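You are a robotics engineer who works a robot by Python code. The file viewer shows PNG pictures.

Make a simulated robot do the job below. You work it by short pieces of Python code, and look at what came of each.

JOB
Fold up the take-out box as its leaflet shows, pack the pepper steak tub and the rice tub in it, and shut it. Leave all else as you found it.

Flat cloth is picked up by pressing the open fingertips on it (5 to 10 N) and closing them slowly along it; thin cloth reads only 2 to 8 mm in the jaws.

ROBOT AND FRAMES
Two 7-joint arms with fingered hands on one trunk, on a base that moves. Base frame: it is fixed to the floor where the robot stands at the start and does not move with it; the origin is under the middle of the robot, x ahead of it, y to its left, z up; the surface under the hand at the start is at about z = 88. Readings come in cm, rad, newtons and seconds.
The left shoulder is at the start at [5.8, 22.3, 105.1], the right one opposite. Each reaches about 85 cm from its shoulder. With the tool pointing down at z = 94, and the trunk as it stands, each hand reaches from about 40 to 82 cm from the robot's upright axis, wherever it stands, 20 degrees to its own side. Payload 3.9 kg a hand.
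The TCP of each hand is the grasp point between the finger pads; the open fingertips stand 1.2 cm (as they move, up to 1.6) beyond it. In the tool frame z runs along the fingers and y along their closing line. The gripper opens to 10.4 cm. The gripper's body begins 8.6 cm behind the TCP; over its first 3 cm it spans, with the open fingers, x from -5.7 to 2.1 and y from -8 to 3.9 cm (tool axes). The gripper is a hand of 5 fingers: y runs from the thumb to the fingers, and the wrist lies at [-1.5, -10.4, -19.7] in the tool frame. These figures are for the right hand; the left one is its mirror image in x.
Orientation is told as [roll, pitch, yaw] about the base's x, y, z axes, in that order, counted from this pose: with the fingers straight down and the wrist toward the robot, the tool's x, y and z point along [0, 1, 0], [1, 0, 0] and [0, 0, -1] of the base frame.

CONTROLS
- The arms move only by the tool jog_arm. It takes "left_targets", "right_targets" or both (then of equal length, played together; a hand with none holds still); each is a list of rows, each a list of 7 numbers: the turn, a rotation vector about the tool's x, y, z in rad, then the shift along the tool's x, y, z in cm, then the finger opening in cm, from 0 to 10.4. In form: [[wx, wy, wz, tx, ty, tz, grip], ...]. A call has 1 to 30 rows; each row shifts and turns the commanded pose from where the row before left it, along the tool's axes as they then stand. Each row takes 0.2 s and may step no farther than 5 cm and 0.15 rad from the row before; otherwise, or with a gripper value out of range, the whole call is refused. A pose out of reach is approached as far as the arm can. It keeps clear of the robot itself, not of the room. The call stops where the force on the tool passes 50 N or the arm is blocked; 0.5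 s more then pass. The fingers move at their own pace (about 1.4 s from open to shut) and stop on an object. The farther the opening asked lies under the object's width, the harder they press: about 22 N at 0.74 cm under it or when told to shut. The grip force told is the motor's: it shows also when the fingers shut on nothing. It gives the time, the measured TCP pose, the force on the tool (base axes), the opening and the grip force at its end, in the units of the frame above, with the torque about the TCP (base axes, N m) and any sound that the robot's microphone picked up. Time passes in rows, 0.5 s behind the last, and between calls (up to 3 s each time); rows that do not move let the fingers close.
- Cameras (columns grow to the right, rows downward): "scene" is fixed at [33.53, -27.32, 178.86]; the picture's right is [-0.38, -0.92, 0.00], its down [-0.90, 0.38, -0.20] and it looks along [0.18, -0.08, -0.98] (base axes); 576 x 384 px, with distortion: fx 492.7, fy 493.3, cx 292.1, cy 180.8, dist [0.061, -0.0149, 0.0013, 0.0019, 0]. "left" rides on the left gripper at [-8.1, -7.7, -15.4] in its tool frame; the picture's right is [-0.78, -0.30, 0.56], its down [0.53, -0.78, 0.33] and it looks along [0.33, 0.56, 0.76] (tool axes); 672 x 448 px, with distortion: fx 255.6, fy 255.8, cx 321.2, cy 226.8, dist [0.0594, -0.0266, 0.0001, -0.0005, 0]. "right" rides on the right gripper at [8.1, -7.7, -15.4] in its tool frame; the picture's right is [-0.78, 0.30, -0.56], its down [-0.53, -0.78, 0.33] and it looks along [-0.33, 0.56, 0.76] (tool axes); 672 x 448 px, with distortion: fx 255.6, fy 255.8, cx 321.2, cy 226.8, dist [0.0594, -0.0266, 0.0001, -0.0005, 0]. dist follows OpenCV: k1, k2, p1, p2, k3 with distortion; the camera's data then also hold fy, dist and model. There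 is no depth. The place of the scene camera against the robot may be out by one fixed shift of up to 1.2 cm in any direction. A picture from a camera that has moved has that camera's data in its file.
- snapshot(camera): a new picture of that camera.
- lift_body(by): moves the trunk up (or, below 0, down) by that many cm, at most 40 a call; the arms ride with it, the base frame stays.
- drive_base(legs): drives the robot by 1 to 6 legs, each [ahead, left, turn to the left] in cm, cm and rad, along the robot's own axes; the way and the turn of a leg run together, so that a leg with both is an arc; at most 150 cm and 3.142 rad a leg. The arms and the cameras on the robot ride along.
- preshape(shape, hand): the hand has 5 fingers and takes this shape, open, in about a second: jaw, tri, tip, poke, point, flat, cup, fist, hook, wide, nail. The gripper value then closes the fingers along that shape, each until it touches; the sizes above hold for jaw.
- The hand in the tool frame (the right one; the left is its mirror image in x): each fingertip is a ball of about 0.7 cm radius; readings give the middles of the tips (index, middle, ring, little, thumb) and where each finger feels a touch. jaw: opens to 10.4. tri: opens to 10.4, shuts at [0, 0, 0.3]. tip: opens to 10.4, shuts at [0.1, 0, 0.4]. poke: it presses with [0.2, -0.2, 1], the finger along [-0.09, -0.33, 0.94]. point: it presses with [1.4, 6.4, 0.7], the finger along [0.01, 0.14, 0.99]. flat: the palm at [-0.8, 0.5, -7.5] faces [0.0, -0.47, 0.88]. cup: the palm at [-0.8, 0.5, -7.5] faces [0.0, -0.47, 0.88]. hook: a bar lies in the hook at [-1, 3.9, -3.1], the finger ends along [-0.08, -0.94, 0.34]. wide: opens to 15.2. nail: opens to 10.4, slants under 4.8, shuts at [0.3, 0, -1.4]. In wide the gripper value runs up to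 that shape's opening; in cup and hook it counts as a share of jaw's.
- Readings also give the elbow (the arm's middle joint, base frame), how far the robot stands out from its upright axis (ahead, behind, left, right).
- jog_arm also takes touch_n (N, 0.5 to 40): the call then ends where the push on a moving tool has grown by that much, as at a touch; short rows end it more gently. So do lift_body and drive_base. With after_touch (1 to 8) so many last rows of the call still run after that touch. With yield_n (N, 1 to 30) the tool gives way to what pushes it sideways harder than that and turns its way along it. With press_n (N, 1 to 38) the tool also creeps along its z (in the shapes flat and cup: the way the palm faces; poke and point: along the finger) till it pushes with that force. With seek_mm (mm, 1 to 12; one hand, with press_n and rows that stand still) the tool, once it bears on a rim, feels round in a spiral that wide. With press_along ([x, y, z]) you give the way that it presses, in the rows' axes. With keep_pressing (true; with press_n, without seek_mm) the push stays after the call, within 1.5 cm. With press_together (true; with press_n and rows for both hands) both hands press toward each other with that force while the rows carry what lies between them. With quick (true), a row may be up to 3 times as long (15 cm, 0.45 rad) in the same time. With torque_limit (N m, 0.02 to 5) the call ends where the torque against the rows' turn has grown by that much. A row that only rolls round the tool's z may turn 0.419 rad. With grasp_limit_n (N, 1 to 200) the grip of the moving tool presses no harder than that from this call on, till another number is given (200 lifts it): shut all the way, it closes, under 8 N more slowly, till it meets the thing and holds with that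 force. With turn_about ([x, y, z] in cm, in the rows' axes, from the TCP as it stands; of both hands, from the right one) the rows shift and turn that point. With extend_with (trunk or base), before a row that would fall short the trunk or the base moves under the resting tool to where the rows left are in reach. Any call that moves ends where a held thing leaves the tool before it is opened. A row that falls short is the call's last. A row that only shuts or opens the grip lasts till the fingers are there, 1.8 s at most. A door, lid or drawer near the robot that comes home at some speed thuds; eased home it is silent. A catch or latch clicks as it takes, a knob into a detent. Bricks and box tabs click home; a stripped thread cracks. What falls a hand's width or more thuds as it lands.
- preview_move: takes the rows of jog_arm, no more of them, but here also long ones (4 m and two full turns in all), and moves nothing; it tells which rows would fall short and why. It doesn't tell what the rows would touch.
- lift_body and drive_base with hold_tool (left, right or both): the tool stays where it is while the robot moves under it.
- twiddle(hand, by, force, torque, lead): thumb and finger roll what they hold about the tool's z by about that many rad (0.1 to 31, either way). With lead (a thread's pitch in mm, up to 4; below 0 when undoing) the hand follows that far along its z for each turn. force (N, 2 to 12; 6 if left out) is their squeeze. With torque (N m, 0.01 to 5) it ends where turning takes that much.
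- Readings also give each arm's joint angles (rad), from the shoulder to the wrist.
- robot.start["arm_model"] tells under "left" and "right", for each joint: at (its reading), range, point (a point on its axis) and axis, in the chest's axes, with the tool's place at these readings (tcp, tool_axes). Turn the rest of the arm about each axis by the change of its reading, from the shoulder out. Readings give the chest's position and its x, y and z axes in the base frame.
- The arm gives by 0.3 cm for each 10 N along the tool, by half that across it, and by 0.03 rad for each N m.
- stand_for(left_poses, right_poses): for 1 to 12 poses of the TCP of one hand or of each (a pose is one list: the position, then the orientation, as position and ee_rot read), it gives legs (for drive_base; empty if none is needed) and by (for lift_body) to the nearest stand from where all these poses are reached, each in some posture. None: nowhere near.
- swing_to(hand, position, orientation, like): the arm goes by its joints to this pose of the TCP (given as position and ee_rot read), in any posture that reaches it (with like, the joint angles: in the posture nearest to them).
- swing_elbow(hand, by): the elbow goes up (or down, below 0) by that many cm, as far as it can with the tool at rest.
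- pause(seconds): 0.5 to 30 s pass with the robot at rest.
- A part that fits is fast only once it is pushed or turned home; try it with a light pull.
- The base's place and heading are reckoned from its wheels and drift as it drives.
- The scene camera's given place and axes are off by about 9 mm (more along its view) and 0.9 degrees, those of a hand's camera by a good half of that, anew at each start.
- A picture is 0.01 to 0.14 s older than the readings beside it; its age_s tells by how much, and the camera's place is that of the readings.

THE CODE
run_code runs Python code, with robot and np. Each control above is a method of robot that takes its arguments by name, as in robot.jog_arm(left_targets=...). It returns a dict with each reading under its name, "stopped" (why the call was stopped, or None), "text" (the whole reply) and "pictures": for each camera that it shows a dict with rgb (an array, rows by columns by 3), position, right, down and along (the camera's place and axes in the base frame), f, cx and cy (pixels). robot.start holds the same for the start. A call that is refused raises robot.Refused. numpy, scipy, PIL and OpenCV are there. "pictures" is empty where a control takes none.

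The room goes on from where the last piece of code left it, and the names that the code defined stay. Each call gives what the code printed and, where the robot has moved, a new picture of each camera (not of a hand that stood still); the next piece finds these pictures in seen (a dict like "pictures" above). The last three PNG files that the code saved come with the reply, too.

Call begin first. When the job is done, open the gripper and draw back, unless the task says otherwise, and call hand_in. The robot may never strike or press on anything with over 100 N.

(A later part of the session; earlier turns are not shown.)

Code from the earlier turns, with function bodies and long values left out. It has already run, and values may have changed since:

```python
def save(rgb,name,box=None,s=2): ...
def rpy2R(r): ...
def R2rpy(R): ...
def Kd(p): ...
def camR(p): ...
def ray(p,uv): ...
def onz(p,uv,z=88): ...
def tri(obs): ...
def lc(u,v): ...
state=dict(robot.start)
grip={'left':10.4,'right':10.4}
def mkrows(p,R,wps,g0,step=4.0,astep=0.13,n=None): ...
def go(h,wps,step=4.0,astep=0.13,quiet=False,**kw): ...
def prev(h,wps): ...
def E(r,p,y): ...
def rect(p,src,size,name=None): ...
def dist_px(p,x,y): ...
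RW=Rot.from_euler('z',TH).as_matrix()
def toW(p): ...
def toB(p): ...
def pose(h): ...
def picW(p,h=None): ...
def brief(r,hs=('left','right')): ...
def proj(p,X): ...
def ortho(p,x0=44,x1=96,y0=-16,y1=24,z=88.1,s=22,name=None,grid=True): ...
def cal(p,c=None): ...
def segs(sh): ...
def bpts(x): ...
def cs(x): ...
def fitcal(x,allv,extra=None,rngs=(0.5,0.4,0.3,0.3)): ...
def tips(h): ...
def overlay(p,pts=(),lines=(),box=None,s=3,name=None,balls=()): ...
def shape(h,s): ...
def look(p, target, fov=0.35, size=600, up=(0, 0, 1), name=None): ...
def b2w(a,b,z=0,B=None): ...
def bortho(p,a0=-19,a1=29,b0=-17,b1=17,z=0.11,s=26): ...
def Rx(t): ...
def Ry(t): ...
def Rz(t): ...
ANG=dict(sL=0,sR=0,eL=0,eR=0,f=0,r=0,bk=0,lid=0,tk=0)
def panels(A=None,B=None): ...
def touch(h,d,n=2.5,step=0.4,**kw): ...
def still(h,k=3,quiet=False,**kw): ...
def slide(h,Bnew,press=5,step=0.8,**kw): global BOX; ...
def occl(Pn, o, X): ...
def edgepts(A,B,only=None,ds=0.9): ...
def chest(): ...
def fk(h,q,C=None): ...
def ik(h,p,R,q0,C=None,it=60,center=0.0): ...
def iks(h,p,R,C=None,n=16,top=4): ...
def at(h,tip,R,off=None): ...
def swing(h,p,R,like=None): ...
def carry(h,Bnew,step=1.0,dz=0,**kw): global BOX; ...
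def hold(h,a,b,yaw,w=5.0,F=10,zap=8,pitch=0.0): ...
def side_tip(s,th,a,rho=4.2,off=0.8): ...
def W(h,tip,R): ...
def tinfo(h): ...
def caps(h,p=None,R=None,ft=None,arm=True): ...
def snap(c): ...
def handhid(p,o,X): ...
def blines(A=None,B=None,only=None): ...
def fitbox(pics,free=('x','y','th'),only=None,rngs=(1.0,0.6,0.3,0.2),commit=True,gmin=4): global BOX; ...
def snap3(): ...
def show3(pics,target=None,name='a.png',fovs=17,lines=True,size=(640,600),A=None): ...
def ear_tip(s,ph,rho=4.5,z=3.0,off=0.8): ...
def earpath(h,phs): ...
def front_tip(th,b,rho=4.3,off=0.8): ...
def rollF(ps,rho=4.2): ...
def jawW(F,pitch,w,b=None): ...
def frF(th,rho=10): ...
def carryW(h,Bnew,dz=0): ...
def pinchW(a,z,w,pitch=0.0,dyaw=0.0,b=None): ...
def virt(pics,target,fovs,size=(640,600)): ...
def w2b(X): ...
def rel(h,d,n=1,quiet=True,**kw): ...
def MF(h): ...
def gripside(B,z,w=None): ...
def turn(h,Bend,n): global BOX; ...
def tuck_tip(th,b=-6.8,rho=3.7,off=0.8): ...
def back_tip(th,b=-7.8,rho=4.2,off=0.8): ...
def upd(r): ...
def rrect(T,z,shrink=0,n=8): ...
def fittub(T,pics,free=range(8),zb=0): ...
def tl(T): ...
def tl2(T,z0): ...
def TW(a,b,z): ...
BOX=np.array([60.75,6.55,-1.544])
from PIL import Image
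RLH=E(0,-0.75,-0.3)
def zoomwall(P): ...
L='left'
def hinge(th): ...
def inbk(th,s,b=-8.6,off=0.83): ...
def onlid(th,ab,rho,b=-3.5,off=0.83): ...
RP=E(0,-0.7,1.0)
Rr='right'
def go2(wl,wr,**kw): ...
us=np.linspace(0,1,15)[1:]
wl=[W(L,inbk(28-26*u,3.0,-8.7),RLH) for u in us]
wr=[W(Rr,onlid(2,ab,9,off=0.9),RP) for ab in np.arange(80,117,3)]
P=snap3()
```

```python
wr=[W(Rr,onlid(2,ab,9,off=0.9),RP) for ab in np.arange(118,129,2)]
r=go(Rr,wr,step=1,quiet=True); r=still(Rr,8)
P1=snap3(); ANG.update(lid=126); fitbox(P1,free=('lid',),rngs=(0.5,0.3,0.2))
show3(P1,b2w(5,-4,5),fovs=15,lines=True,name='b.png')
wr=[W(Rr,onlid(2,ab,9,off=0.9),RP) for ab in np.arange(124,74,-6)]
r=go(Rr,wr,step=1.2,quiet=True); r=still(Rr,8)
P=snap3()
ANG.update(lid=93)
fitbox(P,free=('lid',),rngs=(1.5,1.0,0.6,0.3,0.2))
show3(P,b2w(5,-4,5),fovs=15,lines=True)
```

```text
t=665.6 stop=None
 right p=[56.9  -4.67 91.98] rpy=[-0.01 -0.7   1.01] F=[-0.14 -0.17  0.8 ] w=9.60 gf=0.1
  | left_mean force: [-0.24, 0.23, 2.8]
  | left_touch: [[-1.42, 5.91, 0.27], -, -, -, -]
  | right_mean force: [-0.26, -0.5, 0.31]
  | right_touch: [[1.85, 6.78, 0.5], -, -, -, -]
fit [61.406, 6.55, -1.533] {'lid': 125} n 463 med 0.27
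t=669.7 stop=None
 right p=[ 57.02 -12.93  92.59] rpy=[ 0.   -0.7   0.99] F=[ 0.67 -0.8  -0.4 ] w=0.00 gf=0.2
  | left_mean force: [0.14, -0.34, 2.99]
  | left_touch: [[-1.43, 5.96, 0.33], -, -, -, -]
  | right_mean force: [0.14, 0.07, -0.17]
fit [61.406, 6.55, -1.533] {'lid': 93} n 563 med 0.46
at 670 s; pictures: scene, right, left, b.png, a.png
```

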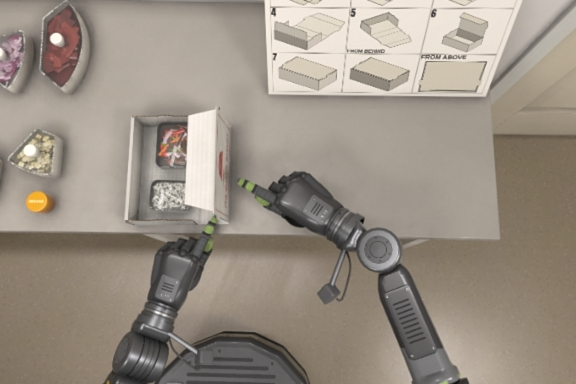

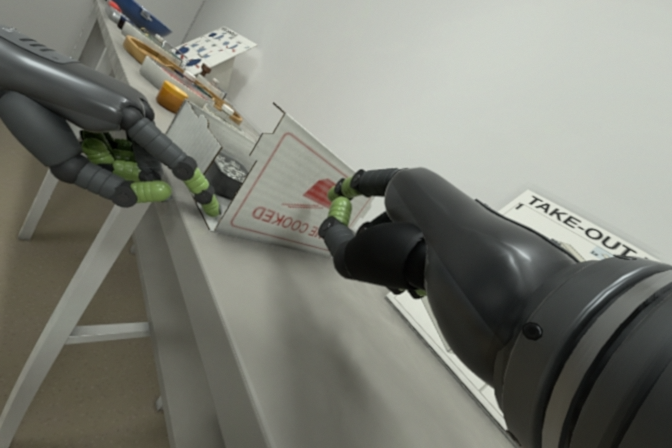

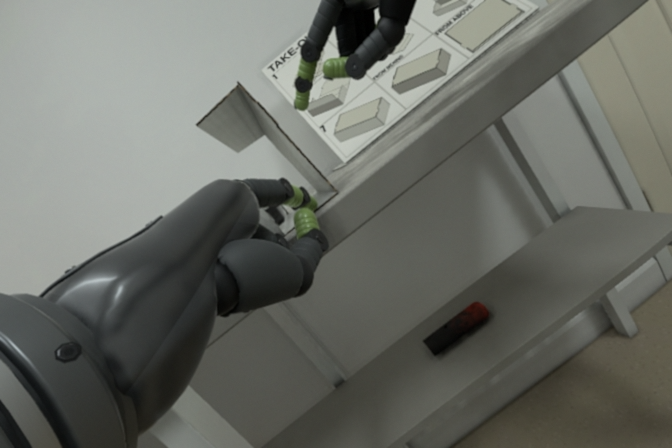

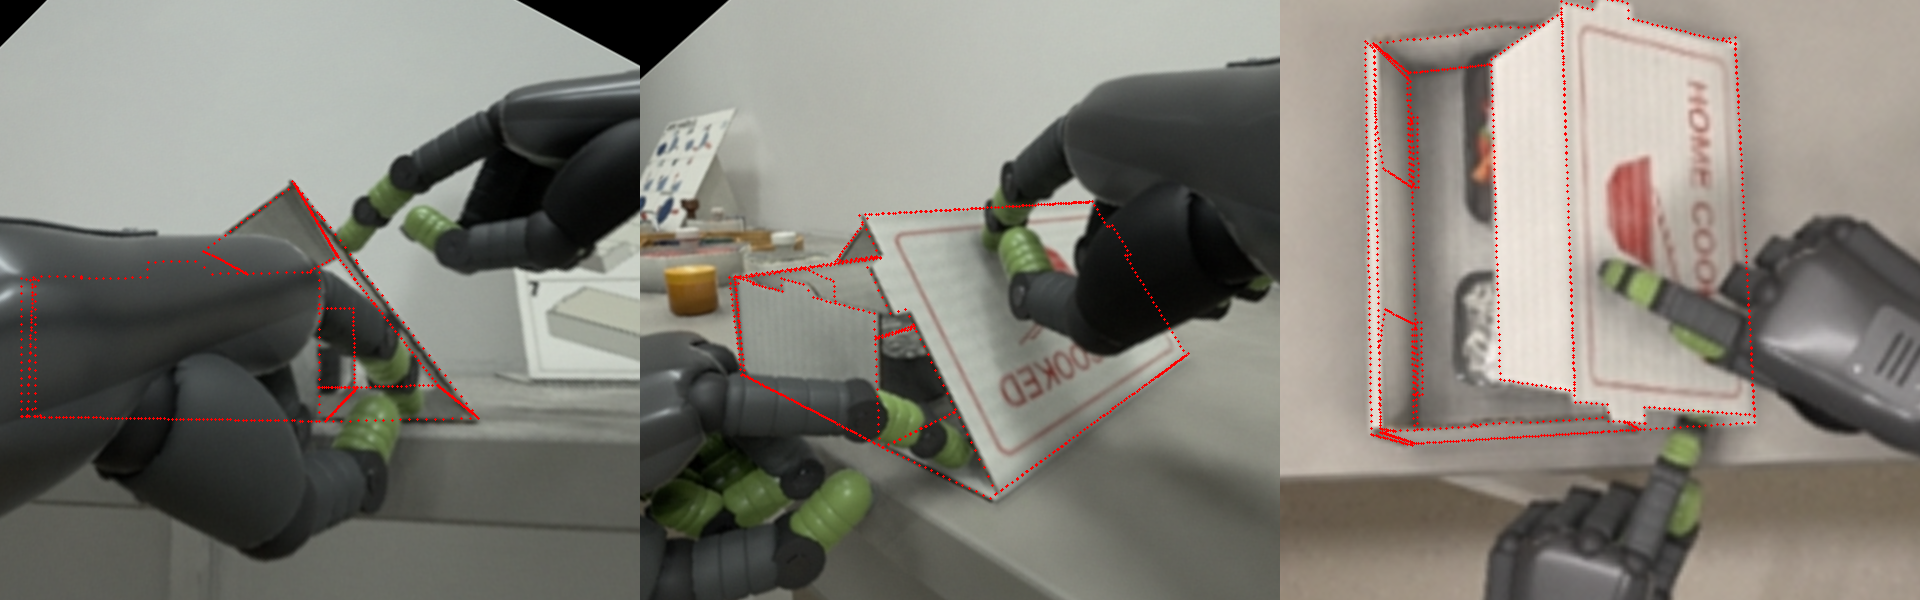

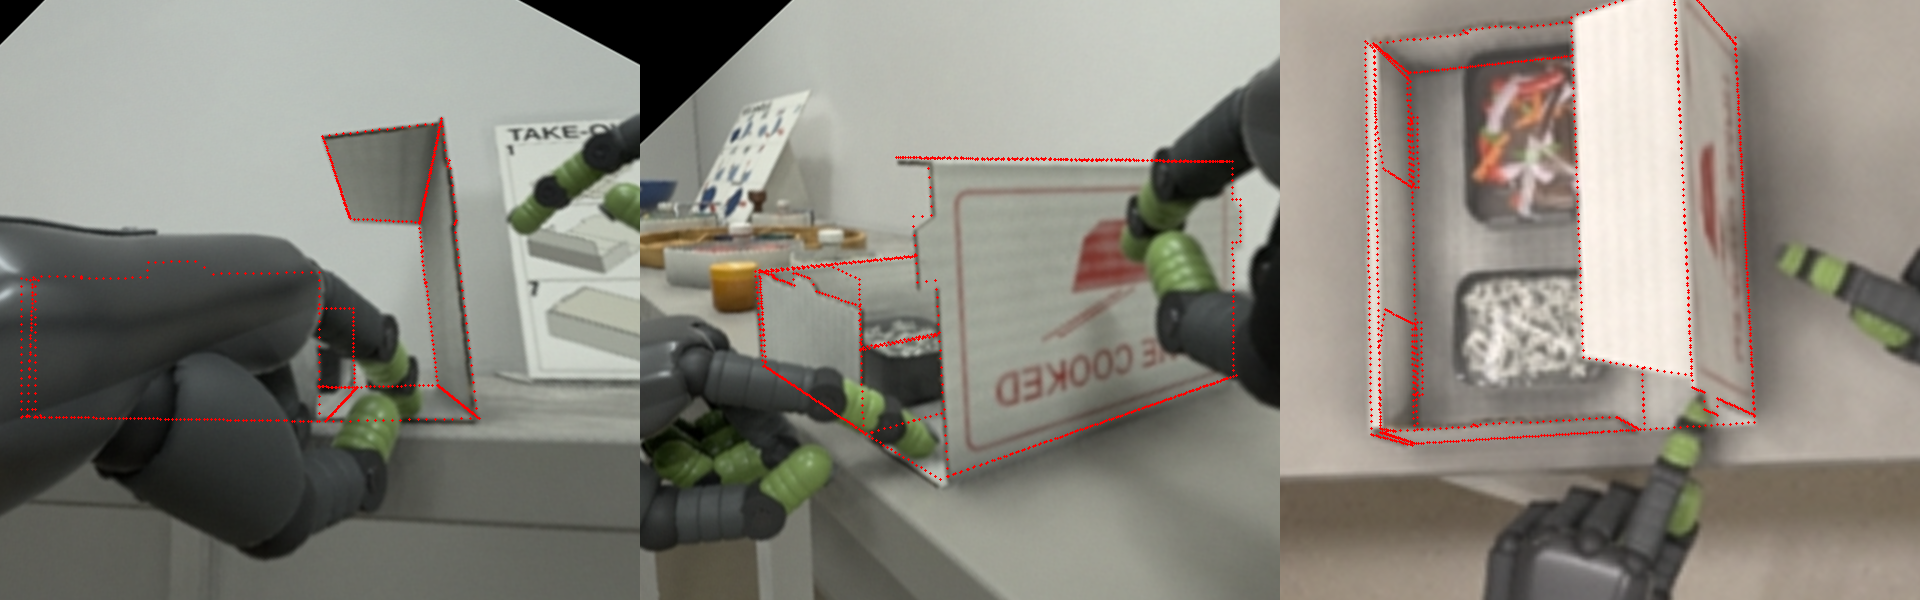

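```python
wl=[W(L,inbk(th,3.0,-8.7),RLH) for th in (6,12,18,24,30,36,42)]+[W(L,b2w(7.3,-9.2,3.6),RLH),W(L,b2w(7.2,-13,4.2),RLH)]
r=go(L,wl,step=0.6); r=still(L,5)
P=snap3()
ANG.update(bk=35,lid=94)
fitbox(P,free=('x','y','th','bk','lid'),rngs=(1.0,0.6,0.3,0.2))
show3(P,b2w(3,-4,5),fovs=15,lines=True)
```

```text
t=673.4 stop=None
 left p=[44.58  1.66 87.78] rpy=[ 0.01 -0.74 -0.3 ] F=[ 0.04 -0.09 -0.4 ] w=0.00 gf=0.2
t=674.5 stop=None
 left p=[44.62  1.67 87.79] rpy=[ 0.01 -0.74 -0.3 ] F=[ 0.22  0.75 -0.5 ] w=0.00 gf=0.0
  | left_mean force: [0.3, 0.25, 0.05]
  | right_mean force: [0.45, 0.11, -0.1]
fit [61.398, 6.538, -1.54] {'bk': 31, 'lid': 97} n 508 med 0.41
at 675 s; pictures: scene, left, a.png
```

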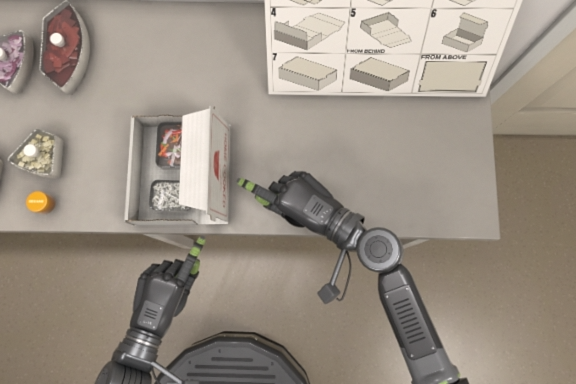

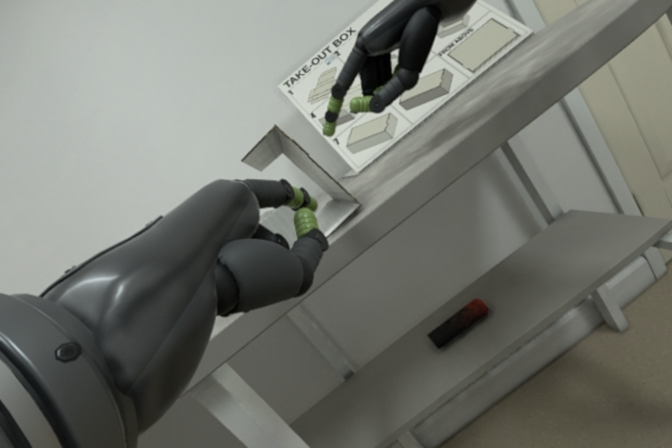

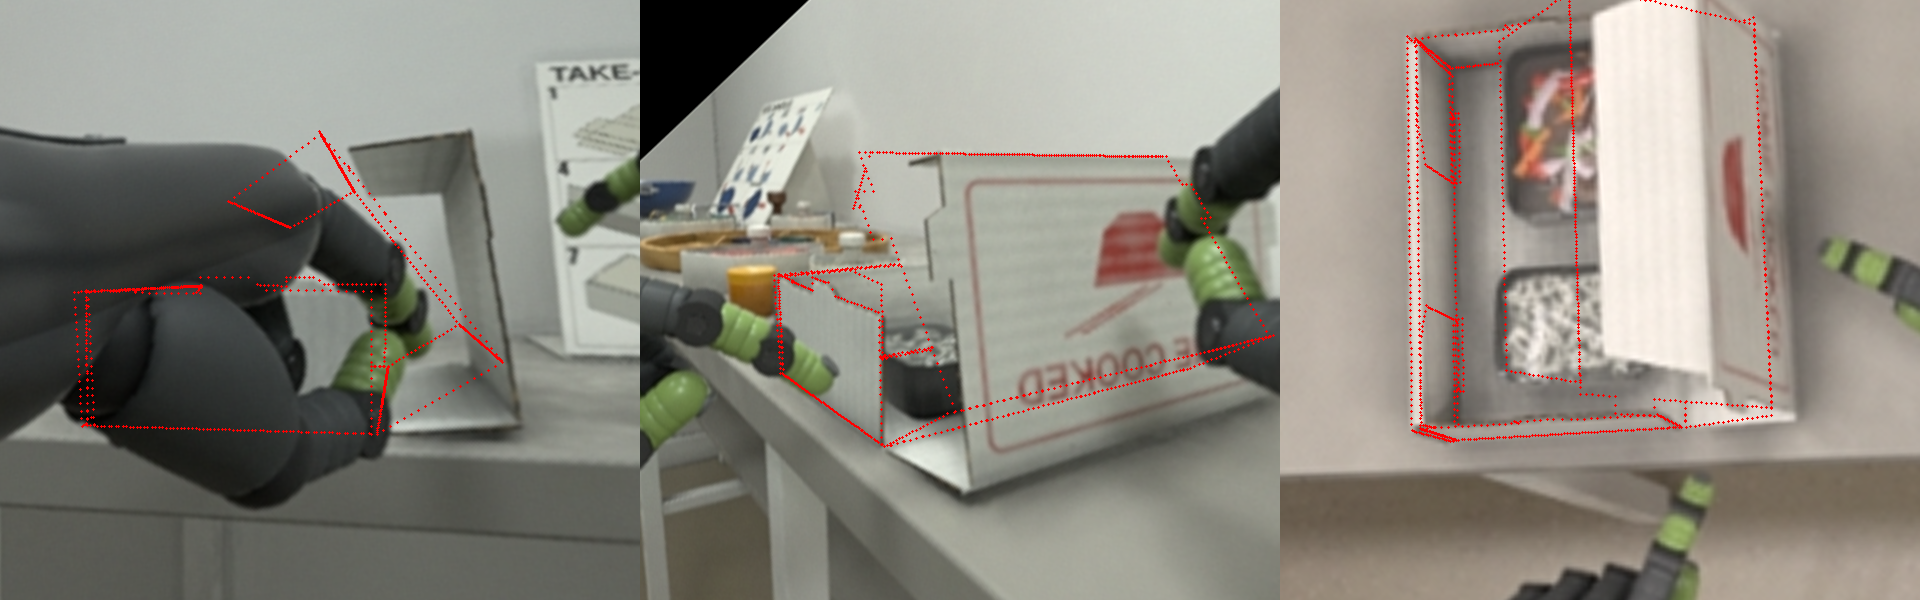

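```python
ANG.update(bk=3,lid=94)
fitbox(P,free=('x','y','th','bk','lid'),rngs=(0.6,0.3,0.2))
RRH=E(0,-0.75,0.3)
wl=[W(L,b2w(-7.9,-13,4),RLH),W(L,b2w(-7.9,-8.4,1.8),RLH)]
wr=[W(Rr,b2w(16,-9,8),E(0,-0.72,0.7)),W(Rr,b2w(14.5,-9.5,5),RRH),W(Rr,b2w(13.0,-8.7,1.6),RRH)]
prev(L,wl); prev(Rr,wr+[W(Rr,b2w(10,-8.7,3),RRH),W(Rr,b2w(6.6,-8.7,4.5),RRH)])
r=go(L,wl,step=2,quiet=True); tinfo(L)
r=go(Rr,wr,step=1.5,quiet=True); tinfo(Rr)
print(state['left_joint angles'],state['right_joint angles'])
P=snap3()
fitbox(P,free=('x','y','th','bk','lid'),rngs=(0.5,0.3,0.2))
show3(P,b2w(3,-6,4),fovs=15,lines=True)
```

```text
fit [61.355, 6.548, -1.534] {'bk': 5, 'lid': 95} n 562 med 0.35
every row is in reach
left fingertips at the last pose, as now bent (base frame): [[56.4, -2.1, 89.7], [51.1, 5.6, 89.2], [51.7, 7.2, 89.3], [52.3, 8.2, 89.7], [53.0, 0.3, 89.5]]
every row is in reach
right fingertips at the last pose, as now bent (base frame): [[50.7, -15.4, 92.5], [41.5, -16.8, 91.9], [40.8, -18.3, 92.0], [40.3, -19.4, 92.4], [46.5, -14.5, 92.2]]
   idx [52.78 14.11 89.64] touch None
   idx [53.17 -6.78 89.68] touch None
[-0.066, 0.435, -0.363, 1.759, -0.302, -0.173, 0.695] [0.461, 0.684, -1.234, 1.733, 2.196, 0.71, -1.347]
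fit [61.404, 6.641, -1.541] {'bk': 5, 'lid': 94} n 733 med 0.42
at 681 s; pictures: scene, right, left, a.png
```

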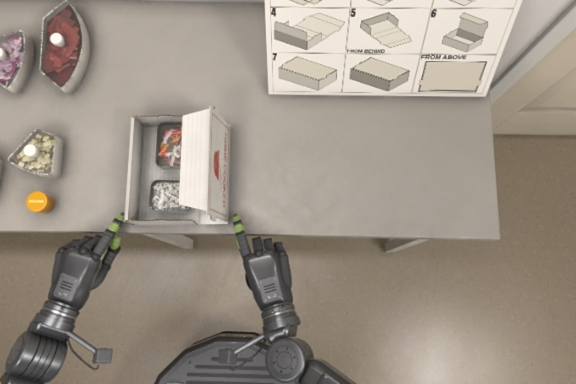

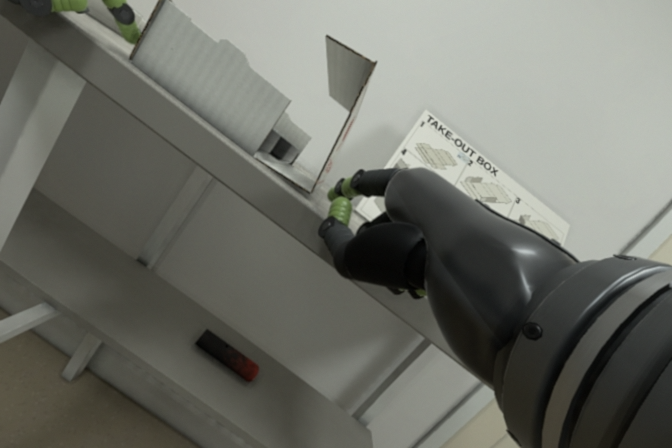

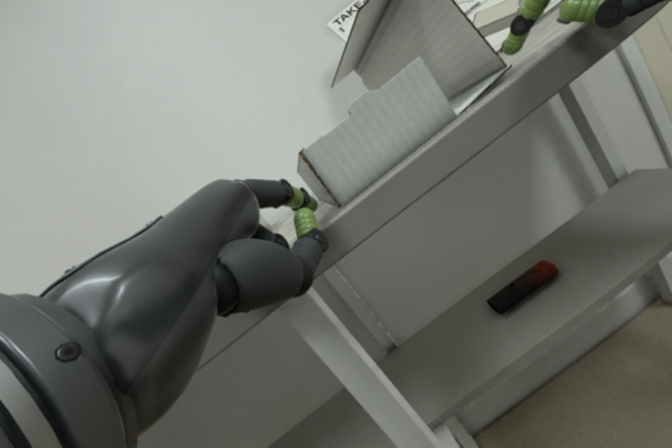

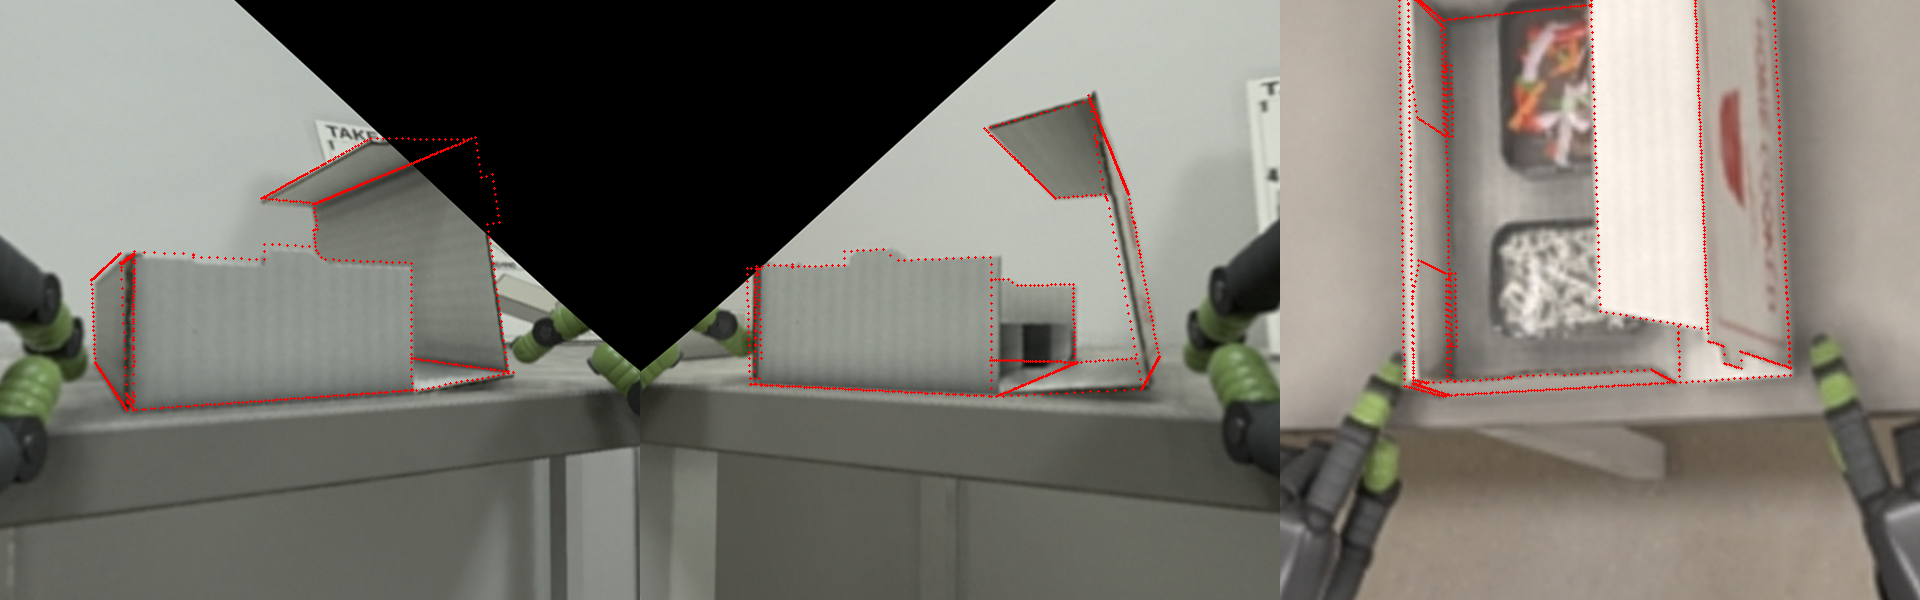

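```python
def WF(r,k): # mean force in W
    return RW.T@np.array(r[k+'_mean force'])
ua=np.array([np.cos(BOX[2]),np.sin(BOX[2]),0])
r=go(L,[W(L,b2w(-6.85,-8.3,1.8),RLH)],step=0.3,quiet=True); tinfo(L)
r=touch(Rr,[0,0,-1.4],n=2.5,step=0.1,quiet=True); r=still(Rr,3,quiet=True); print(w2b(tips(Rr)[0]),WF(r,Rr),state.get('right_touch'))
r=rel(Rr,[0,0,0.1]); r=still(Rr,3,quiet=True); print(w2b(tips(Rr)[0]),WF(r,Rr),state.get('right_touch'))
for i in range(9):
    r=rel(Rr,-0.2*ua); r=still(Rr,3,quiet=True)
    f=WF(r,Rr); print(w2b(tips(Rr)[0]),f,WF(r,L),state.get('right_touch') and state['right_touch'][0])
    if f[1]<-3.3: break
P=snap3()
fitbox(P,free=('x','y','th','bk','lid'),rngs=(0.5,0.3,0.2))
show3(P,b2w(6,-7,3),fovs=12,lines=False)
```

```text
idx [53.02 13.1  89.75] touch None
[13.26 -8.81  0.5 ] [ 0.49 -0.08  2.55] [[1.41, 5.95, 0.3], None, None, None, None]
[13.25 -8.79  0.52] [ 0.87 -0.39  4.27] [[1.33, 5.92, 0.42], None, None, None, None]
[13.25 -8.77  0.48] [ 1.1  -0.97  3.29] [ 0.13  0.1  -0.1 ] [1.32, 5.9, 0.34]
[13.1  -8.69  0.62] [ 0.23 -1.97  3.34] [-0.21  0.02 -0.18] [1.38, 5.91, 0.33]
[12.78 -8.7   0.46] [ 0.1  -1.68  3.44] [ 0.01 -0.16 -0.11] [1.39, 5.94, 0.32]
[12.72 -8.77  0.56] [-0.08 -1.98  3.12] [ 0.08  0.23 -0.31] [1.37, 5.88, 0.45]
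[12.34 -8.67  0.54] [ 0.45 -1.43  2.42] [-0.01 -0.13  0.42] [1.41, 5.93, 0.38]
[12.21 -8.63  0.57] [-0.61 -1.91  3.41] [0.09 0.12 0.17] [1.41, 5.87, 0.39]
[12.13 -8.83  0.52] [-0.37 -2.53  2.87] [-0.1   0.47 -0.04] [1.52, 6.01, 0.31]
[11.88 -8.75  0.53] [-0.11 -3.03  2.88] [0.2  1.6  0.33] [1.58, 6.27, 0.26]
[11.82 -8.83  0.44] [-0.42 -4.33  3.03] [ 0.18  2.6  -0.07] [1.69, 6.42, 0.08]
fit [61.414, 6.617, -1.545] {'bk': 10, 'lid': 94} n 661 med 0.54
at 703 s; pictures: scene, right, left, a.png
```

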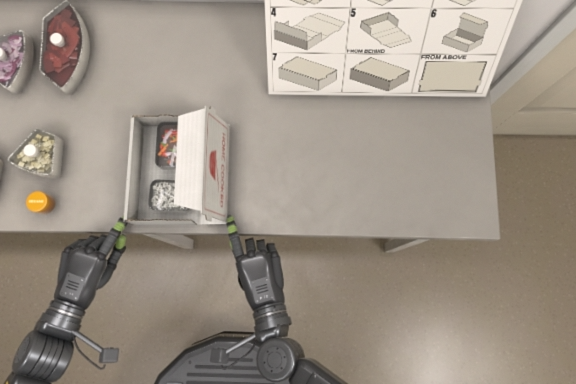

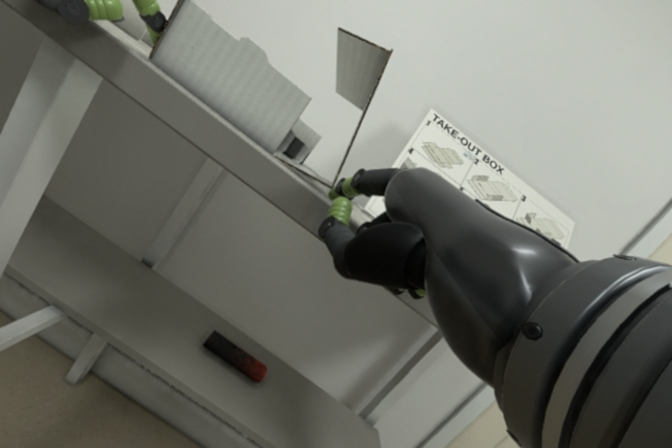

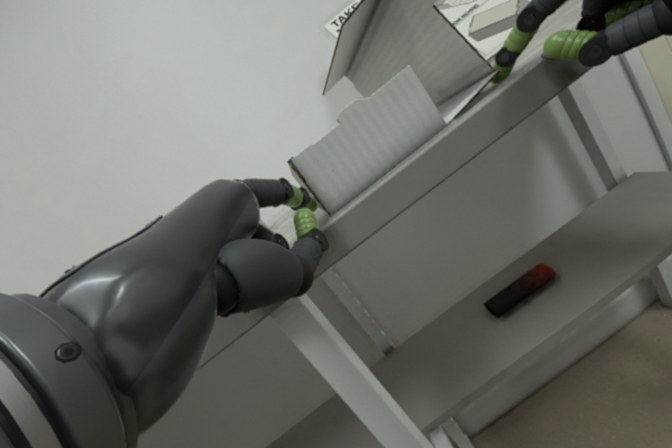

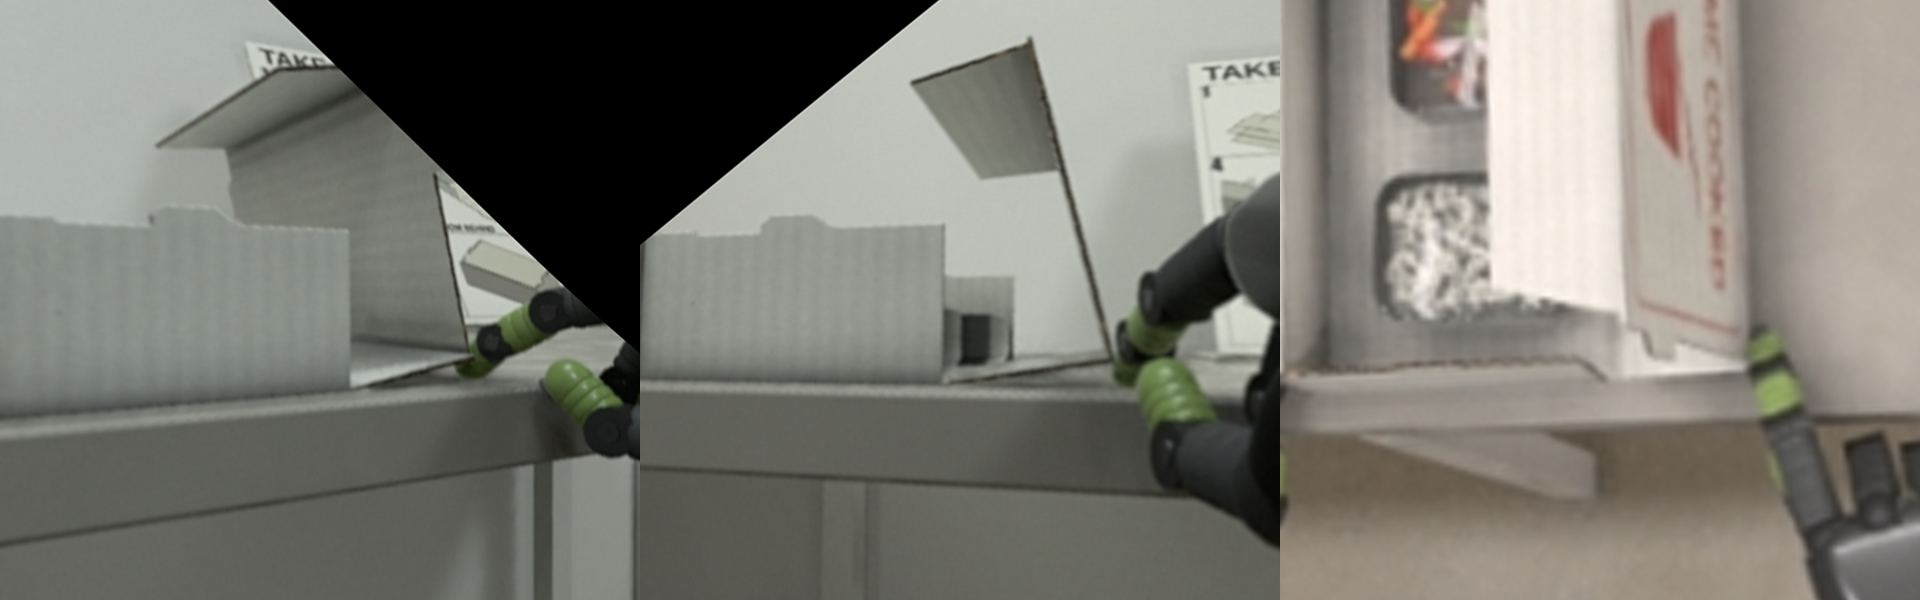

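```python
def arc(phi,rr,b=-8.8):
    t=np.radians(phi); return b2w(5.9+rr*np.cos(t),b,0.08+rr*np.sin(t))
wr=[W(Rr,arc(ph,rr),RRH) for ph,rr in ((7,5.8),(10,5.7),(13,5.6),(16,5.5),(19,5.35),(22,5.2),(26,5.05),(30,4.9),(35,4.8))]
r=go(Rr,wr,step=0.4,quiet=True); r=still(Rr,4,quiet=True)
print(w2b(tips(Rr)[0]),WF(r,Rr),WF(r,L),state.get('right_touch'))
P=snap3()
ANG.update(bk=44)
fitbox(P,free=('x','y','th','bk','lid'),rngs=(1.0,0.5,0.3,0.2))
show3(P,b2w(2,-6,5),fovs=14,lines=True)
```

```text
[ 9.38 -8.75  2.52] [-0.35 -0.5  -0.91] [-0.09  0.3   0.31] [[1.86, 6.88, -0.54], None, None, None, None]
fit [61.792, 6.607, -1.543] {'bk': 47, 'lid': 90} n 619 med 0.52
at 707 s; pictures: scene, right, left, a.png
```

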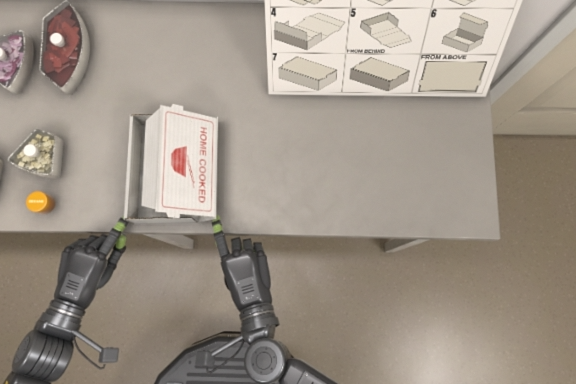

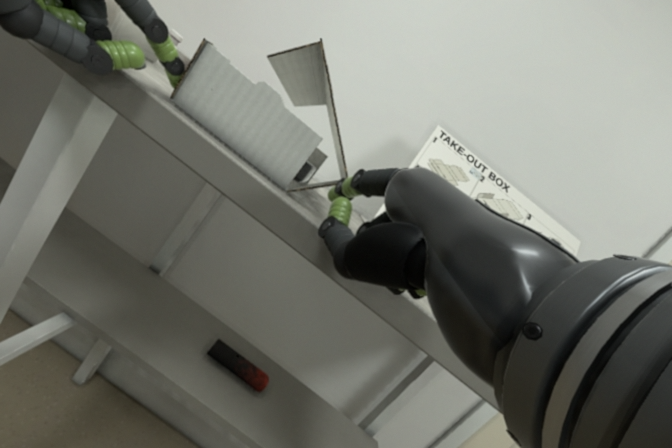

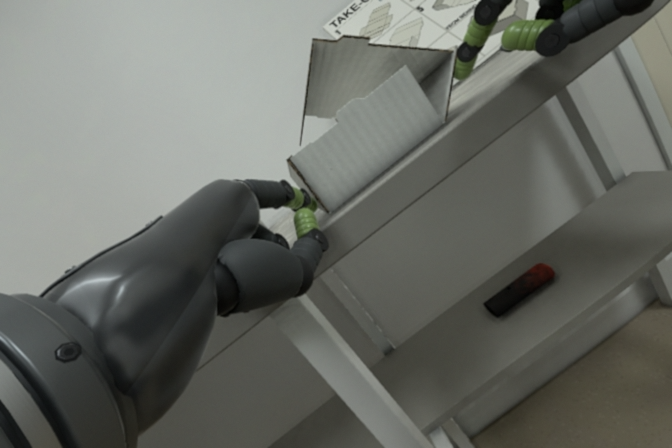

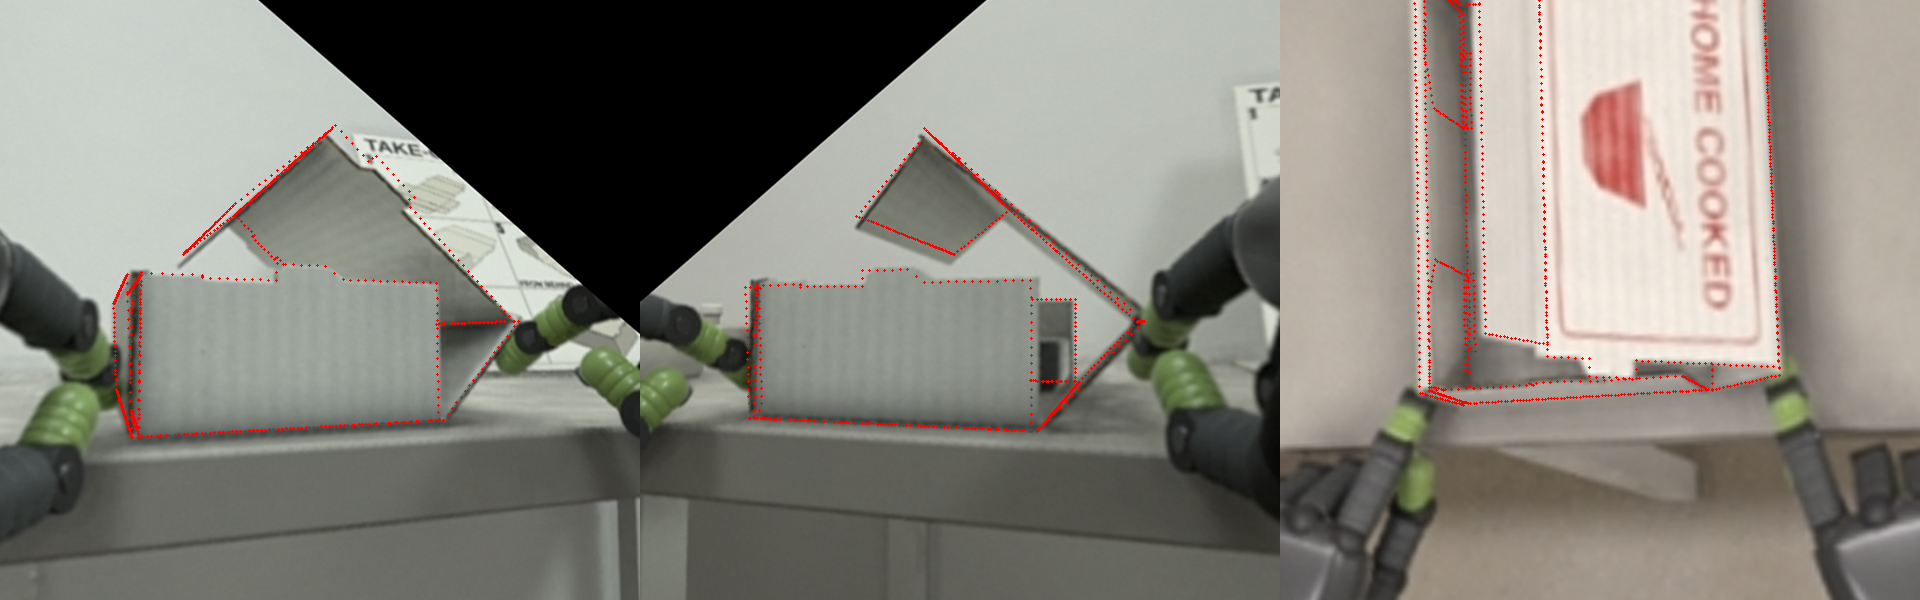

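```python
BOX[0]-=0.05
wr=[W(Rr,arc(ph,rr,b),RRH) for ph,rr,b in ((40,4.6,-9.0),(45,4.55,-8.9),(50,4.5,-8.7),(55,4.5,-8.5),(60,4.5,-8.3),(64,4.5,-8.2))]
r=go(Rr,wr,step=0.35,quiet=True); r=still(Rr,4,quiet=True)
print(w2b(tips(Rr)[0]),WF(r,Rr),WF(r,L),state.get('right_touch'),state.get('left_touch'))
P=snap3()
ANG.update(bk=71,lid=96)
fitbox(P,free=('x','y','th','bk','lid'),rngs=(0.5,0.3,0.2))
show3(P,b2w(0,-5,5),fovs=14,lines=True)
```

```text
[ 7.96 -8.01  4.23] [-0.12 -0.9  -0.89] [ 0.05  1.12 -0.14] [[1.94, 7.03, -0.39], None, None, None, None] [[-1.88, 6.84, 0.53], None, None, None, None]
fit [62.089, 6.779, -1.523] {'bk': 75, 'lid': 93} n 553 med 0.57
at 710 s; pictures: scene, right, left, a.png
```

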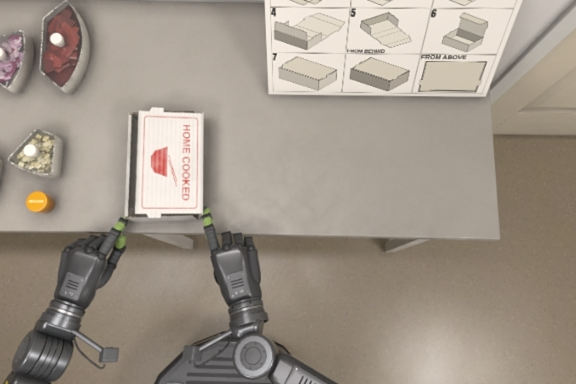

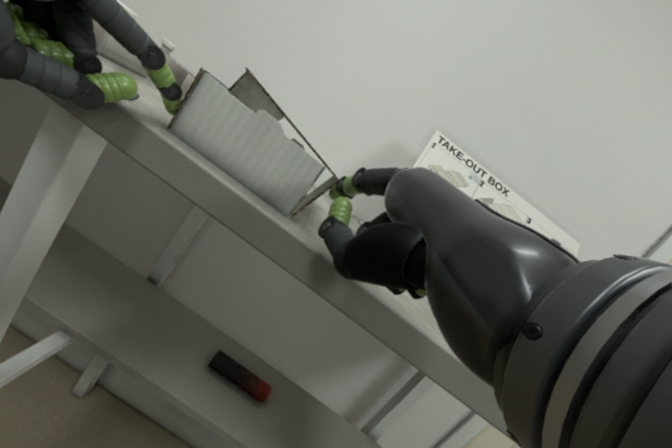

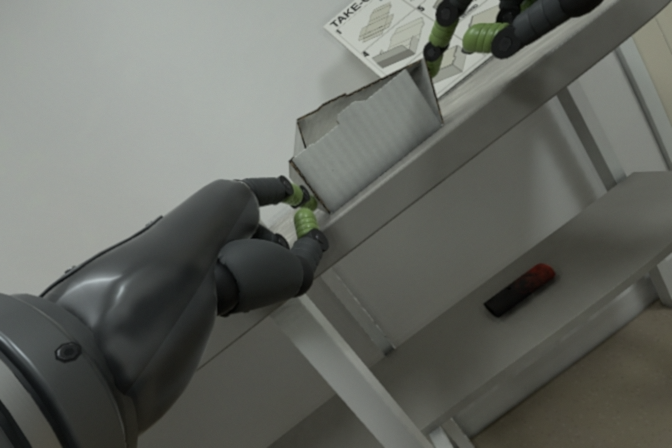

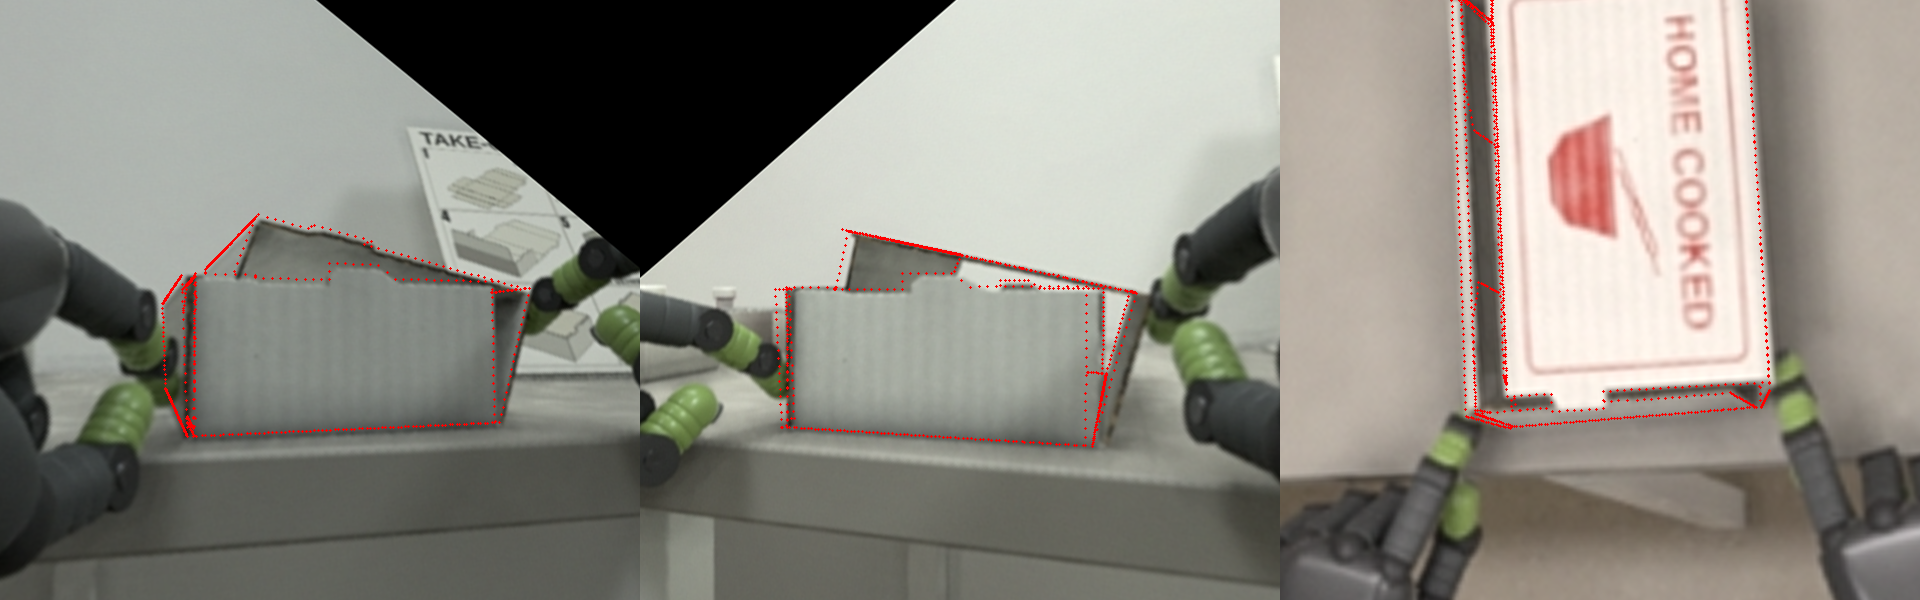

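```python
ub=np.array([-np.sin(BOX[2]),np.cos(BOX[2]),0]); ua=np.array([np.cos(BOX[2]),np.sin(BOX[2]),0])
r=rel(L,1.2*ub,n=4)
for i in range(12):
    r=rel(Rr,-0.2*ua+[0,0,0.03]); r=still(Rr,3,quiet=True)
    f=WF(r,Rr); print(w2b(tips(Rr)[0]),f,WF(r,L))
    if f[1]<-4.0: break
P=snap3()
ANG.update(bk=90,lid=90)
show3(P,b2w(0,-5,5),fovs=14,lines=False)
```

```text
[ 7.7  -8.49  4.26] [ 0.07 -1.   -0.12] [-0.05  0.95 -0.57]
[ 7.68 -8.55  4.22] [ 0.03 -0.52 -0.22] [-0.06  0.31 -0.07]
[ 7.45 -8.61  4.23] [ 0.1  -1.13 -0.66] [ 0.09  1.4  -0.51]
[ 7.1  -8.57  4.25] [-0.33 -1.1  -0.56] [0.25 1.28 0.4 ]
[ 6.92 -8.52  4.12] [ 0.01 -1.56 -0.41] [-0.05  1.6  -0.69]
[ 6.73 -8.5   4.21] [-0.38 -2.03 -0.49] [-0.21  1.65 -0.87]
[ 6.71 -8.58  4.56] [ 0.32 -1.46 -0.06] [ 0.34  1.23 -0.1 ]
[ 6.38 -8.51  4.42] [ 0.03 -1.95  0.36] [-0.16  2.09  0.02]
[ 6.4  -8.57  4.47] [-0.08 -3.12 -0.5 ] [ 0.03  2.65 -0.03]
[ 6.32 -8.7   4.43] [-0.66 -4.44  0.24] [ 0.6   3.82 -0.25]
at 731 s; pictures: scene, right, left, a.png
```

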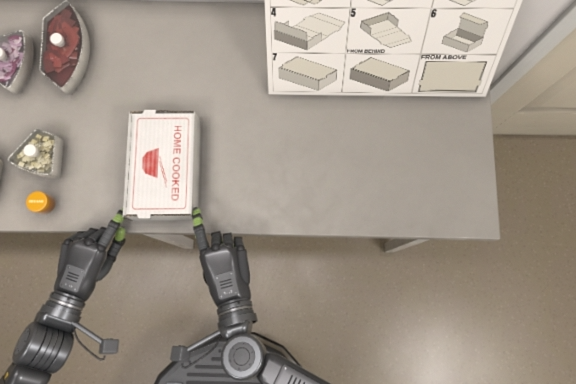

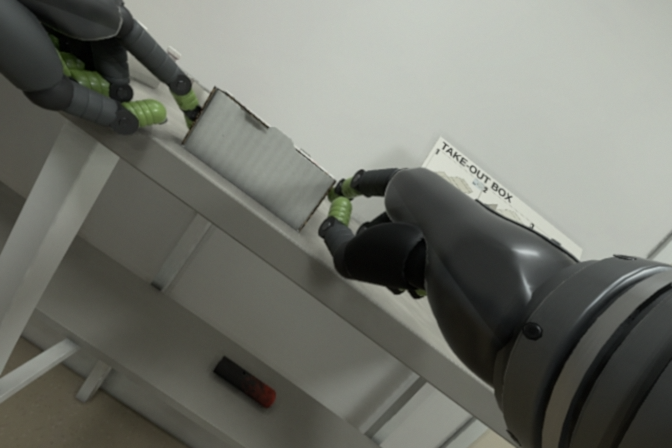

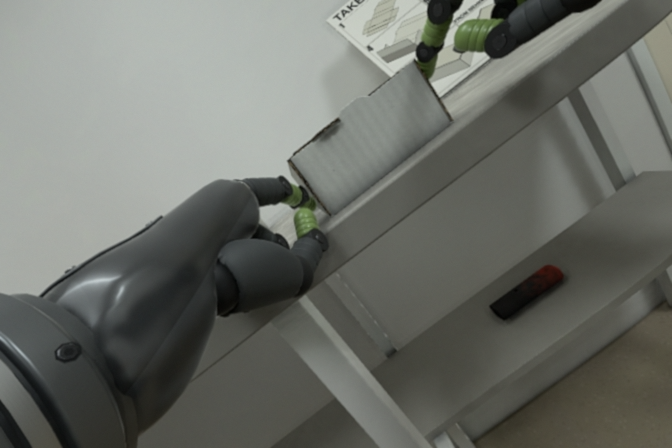

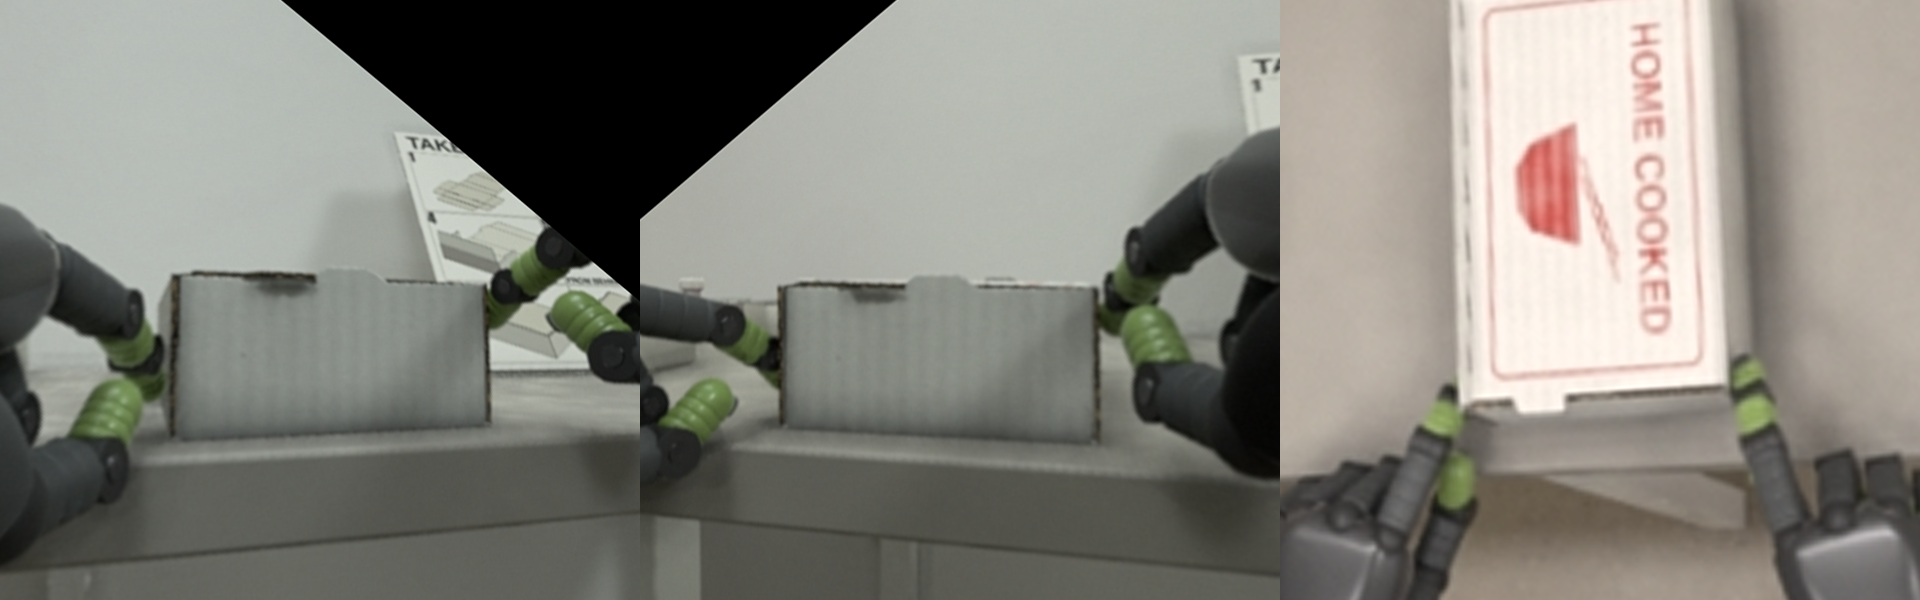

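```python
def zside(P,fov=0.25):
    return np.hstack([look(P[i],b2w(0,-9.6,4.5),fov=fov*1.15,size=(900,400))['rgb'] for i in (0,1)])
z0=zside(P)
r=still(Rr,10,quiet=True)
r=rel(Rr,0.8*ua,n=8); r=still(Rr,3,quiet=True); print(WF(r,Rr),WF(r,L))
r=rel(Rr,1.0*ua,n=4); r=rel(L,-1.0*ua,n=3); r=still(Rr,5,quiet=True); print(WF(r,Rr),WF(r,L))
P=snap3()
Image.fromarray(np.vstack([z0,zside(P)])).save('b.png')
```

```text
[ 0.2  -0.39 -0.28] [ 0.34  0.27 -0.04]
[0.08 0.14 0.08] [ 0.24  0.28 -0.18]
at 740 s; pictures: scene, right, left, b.png
```

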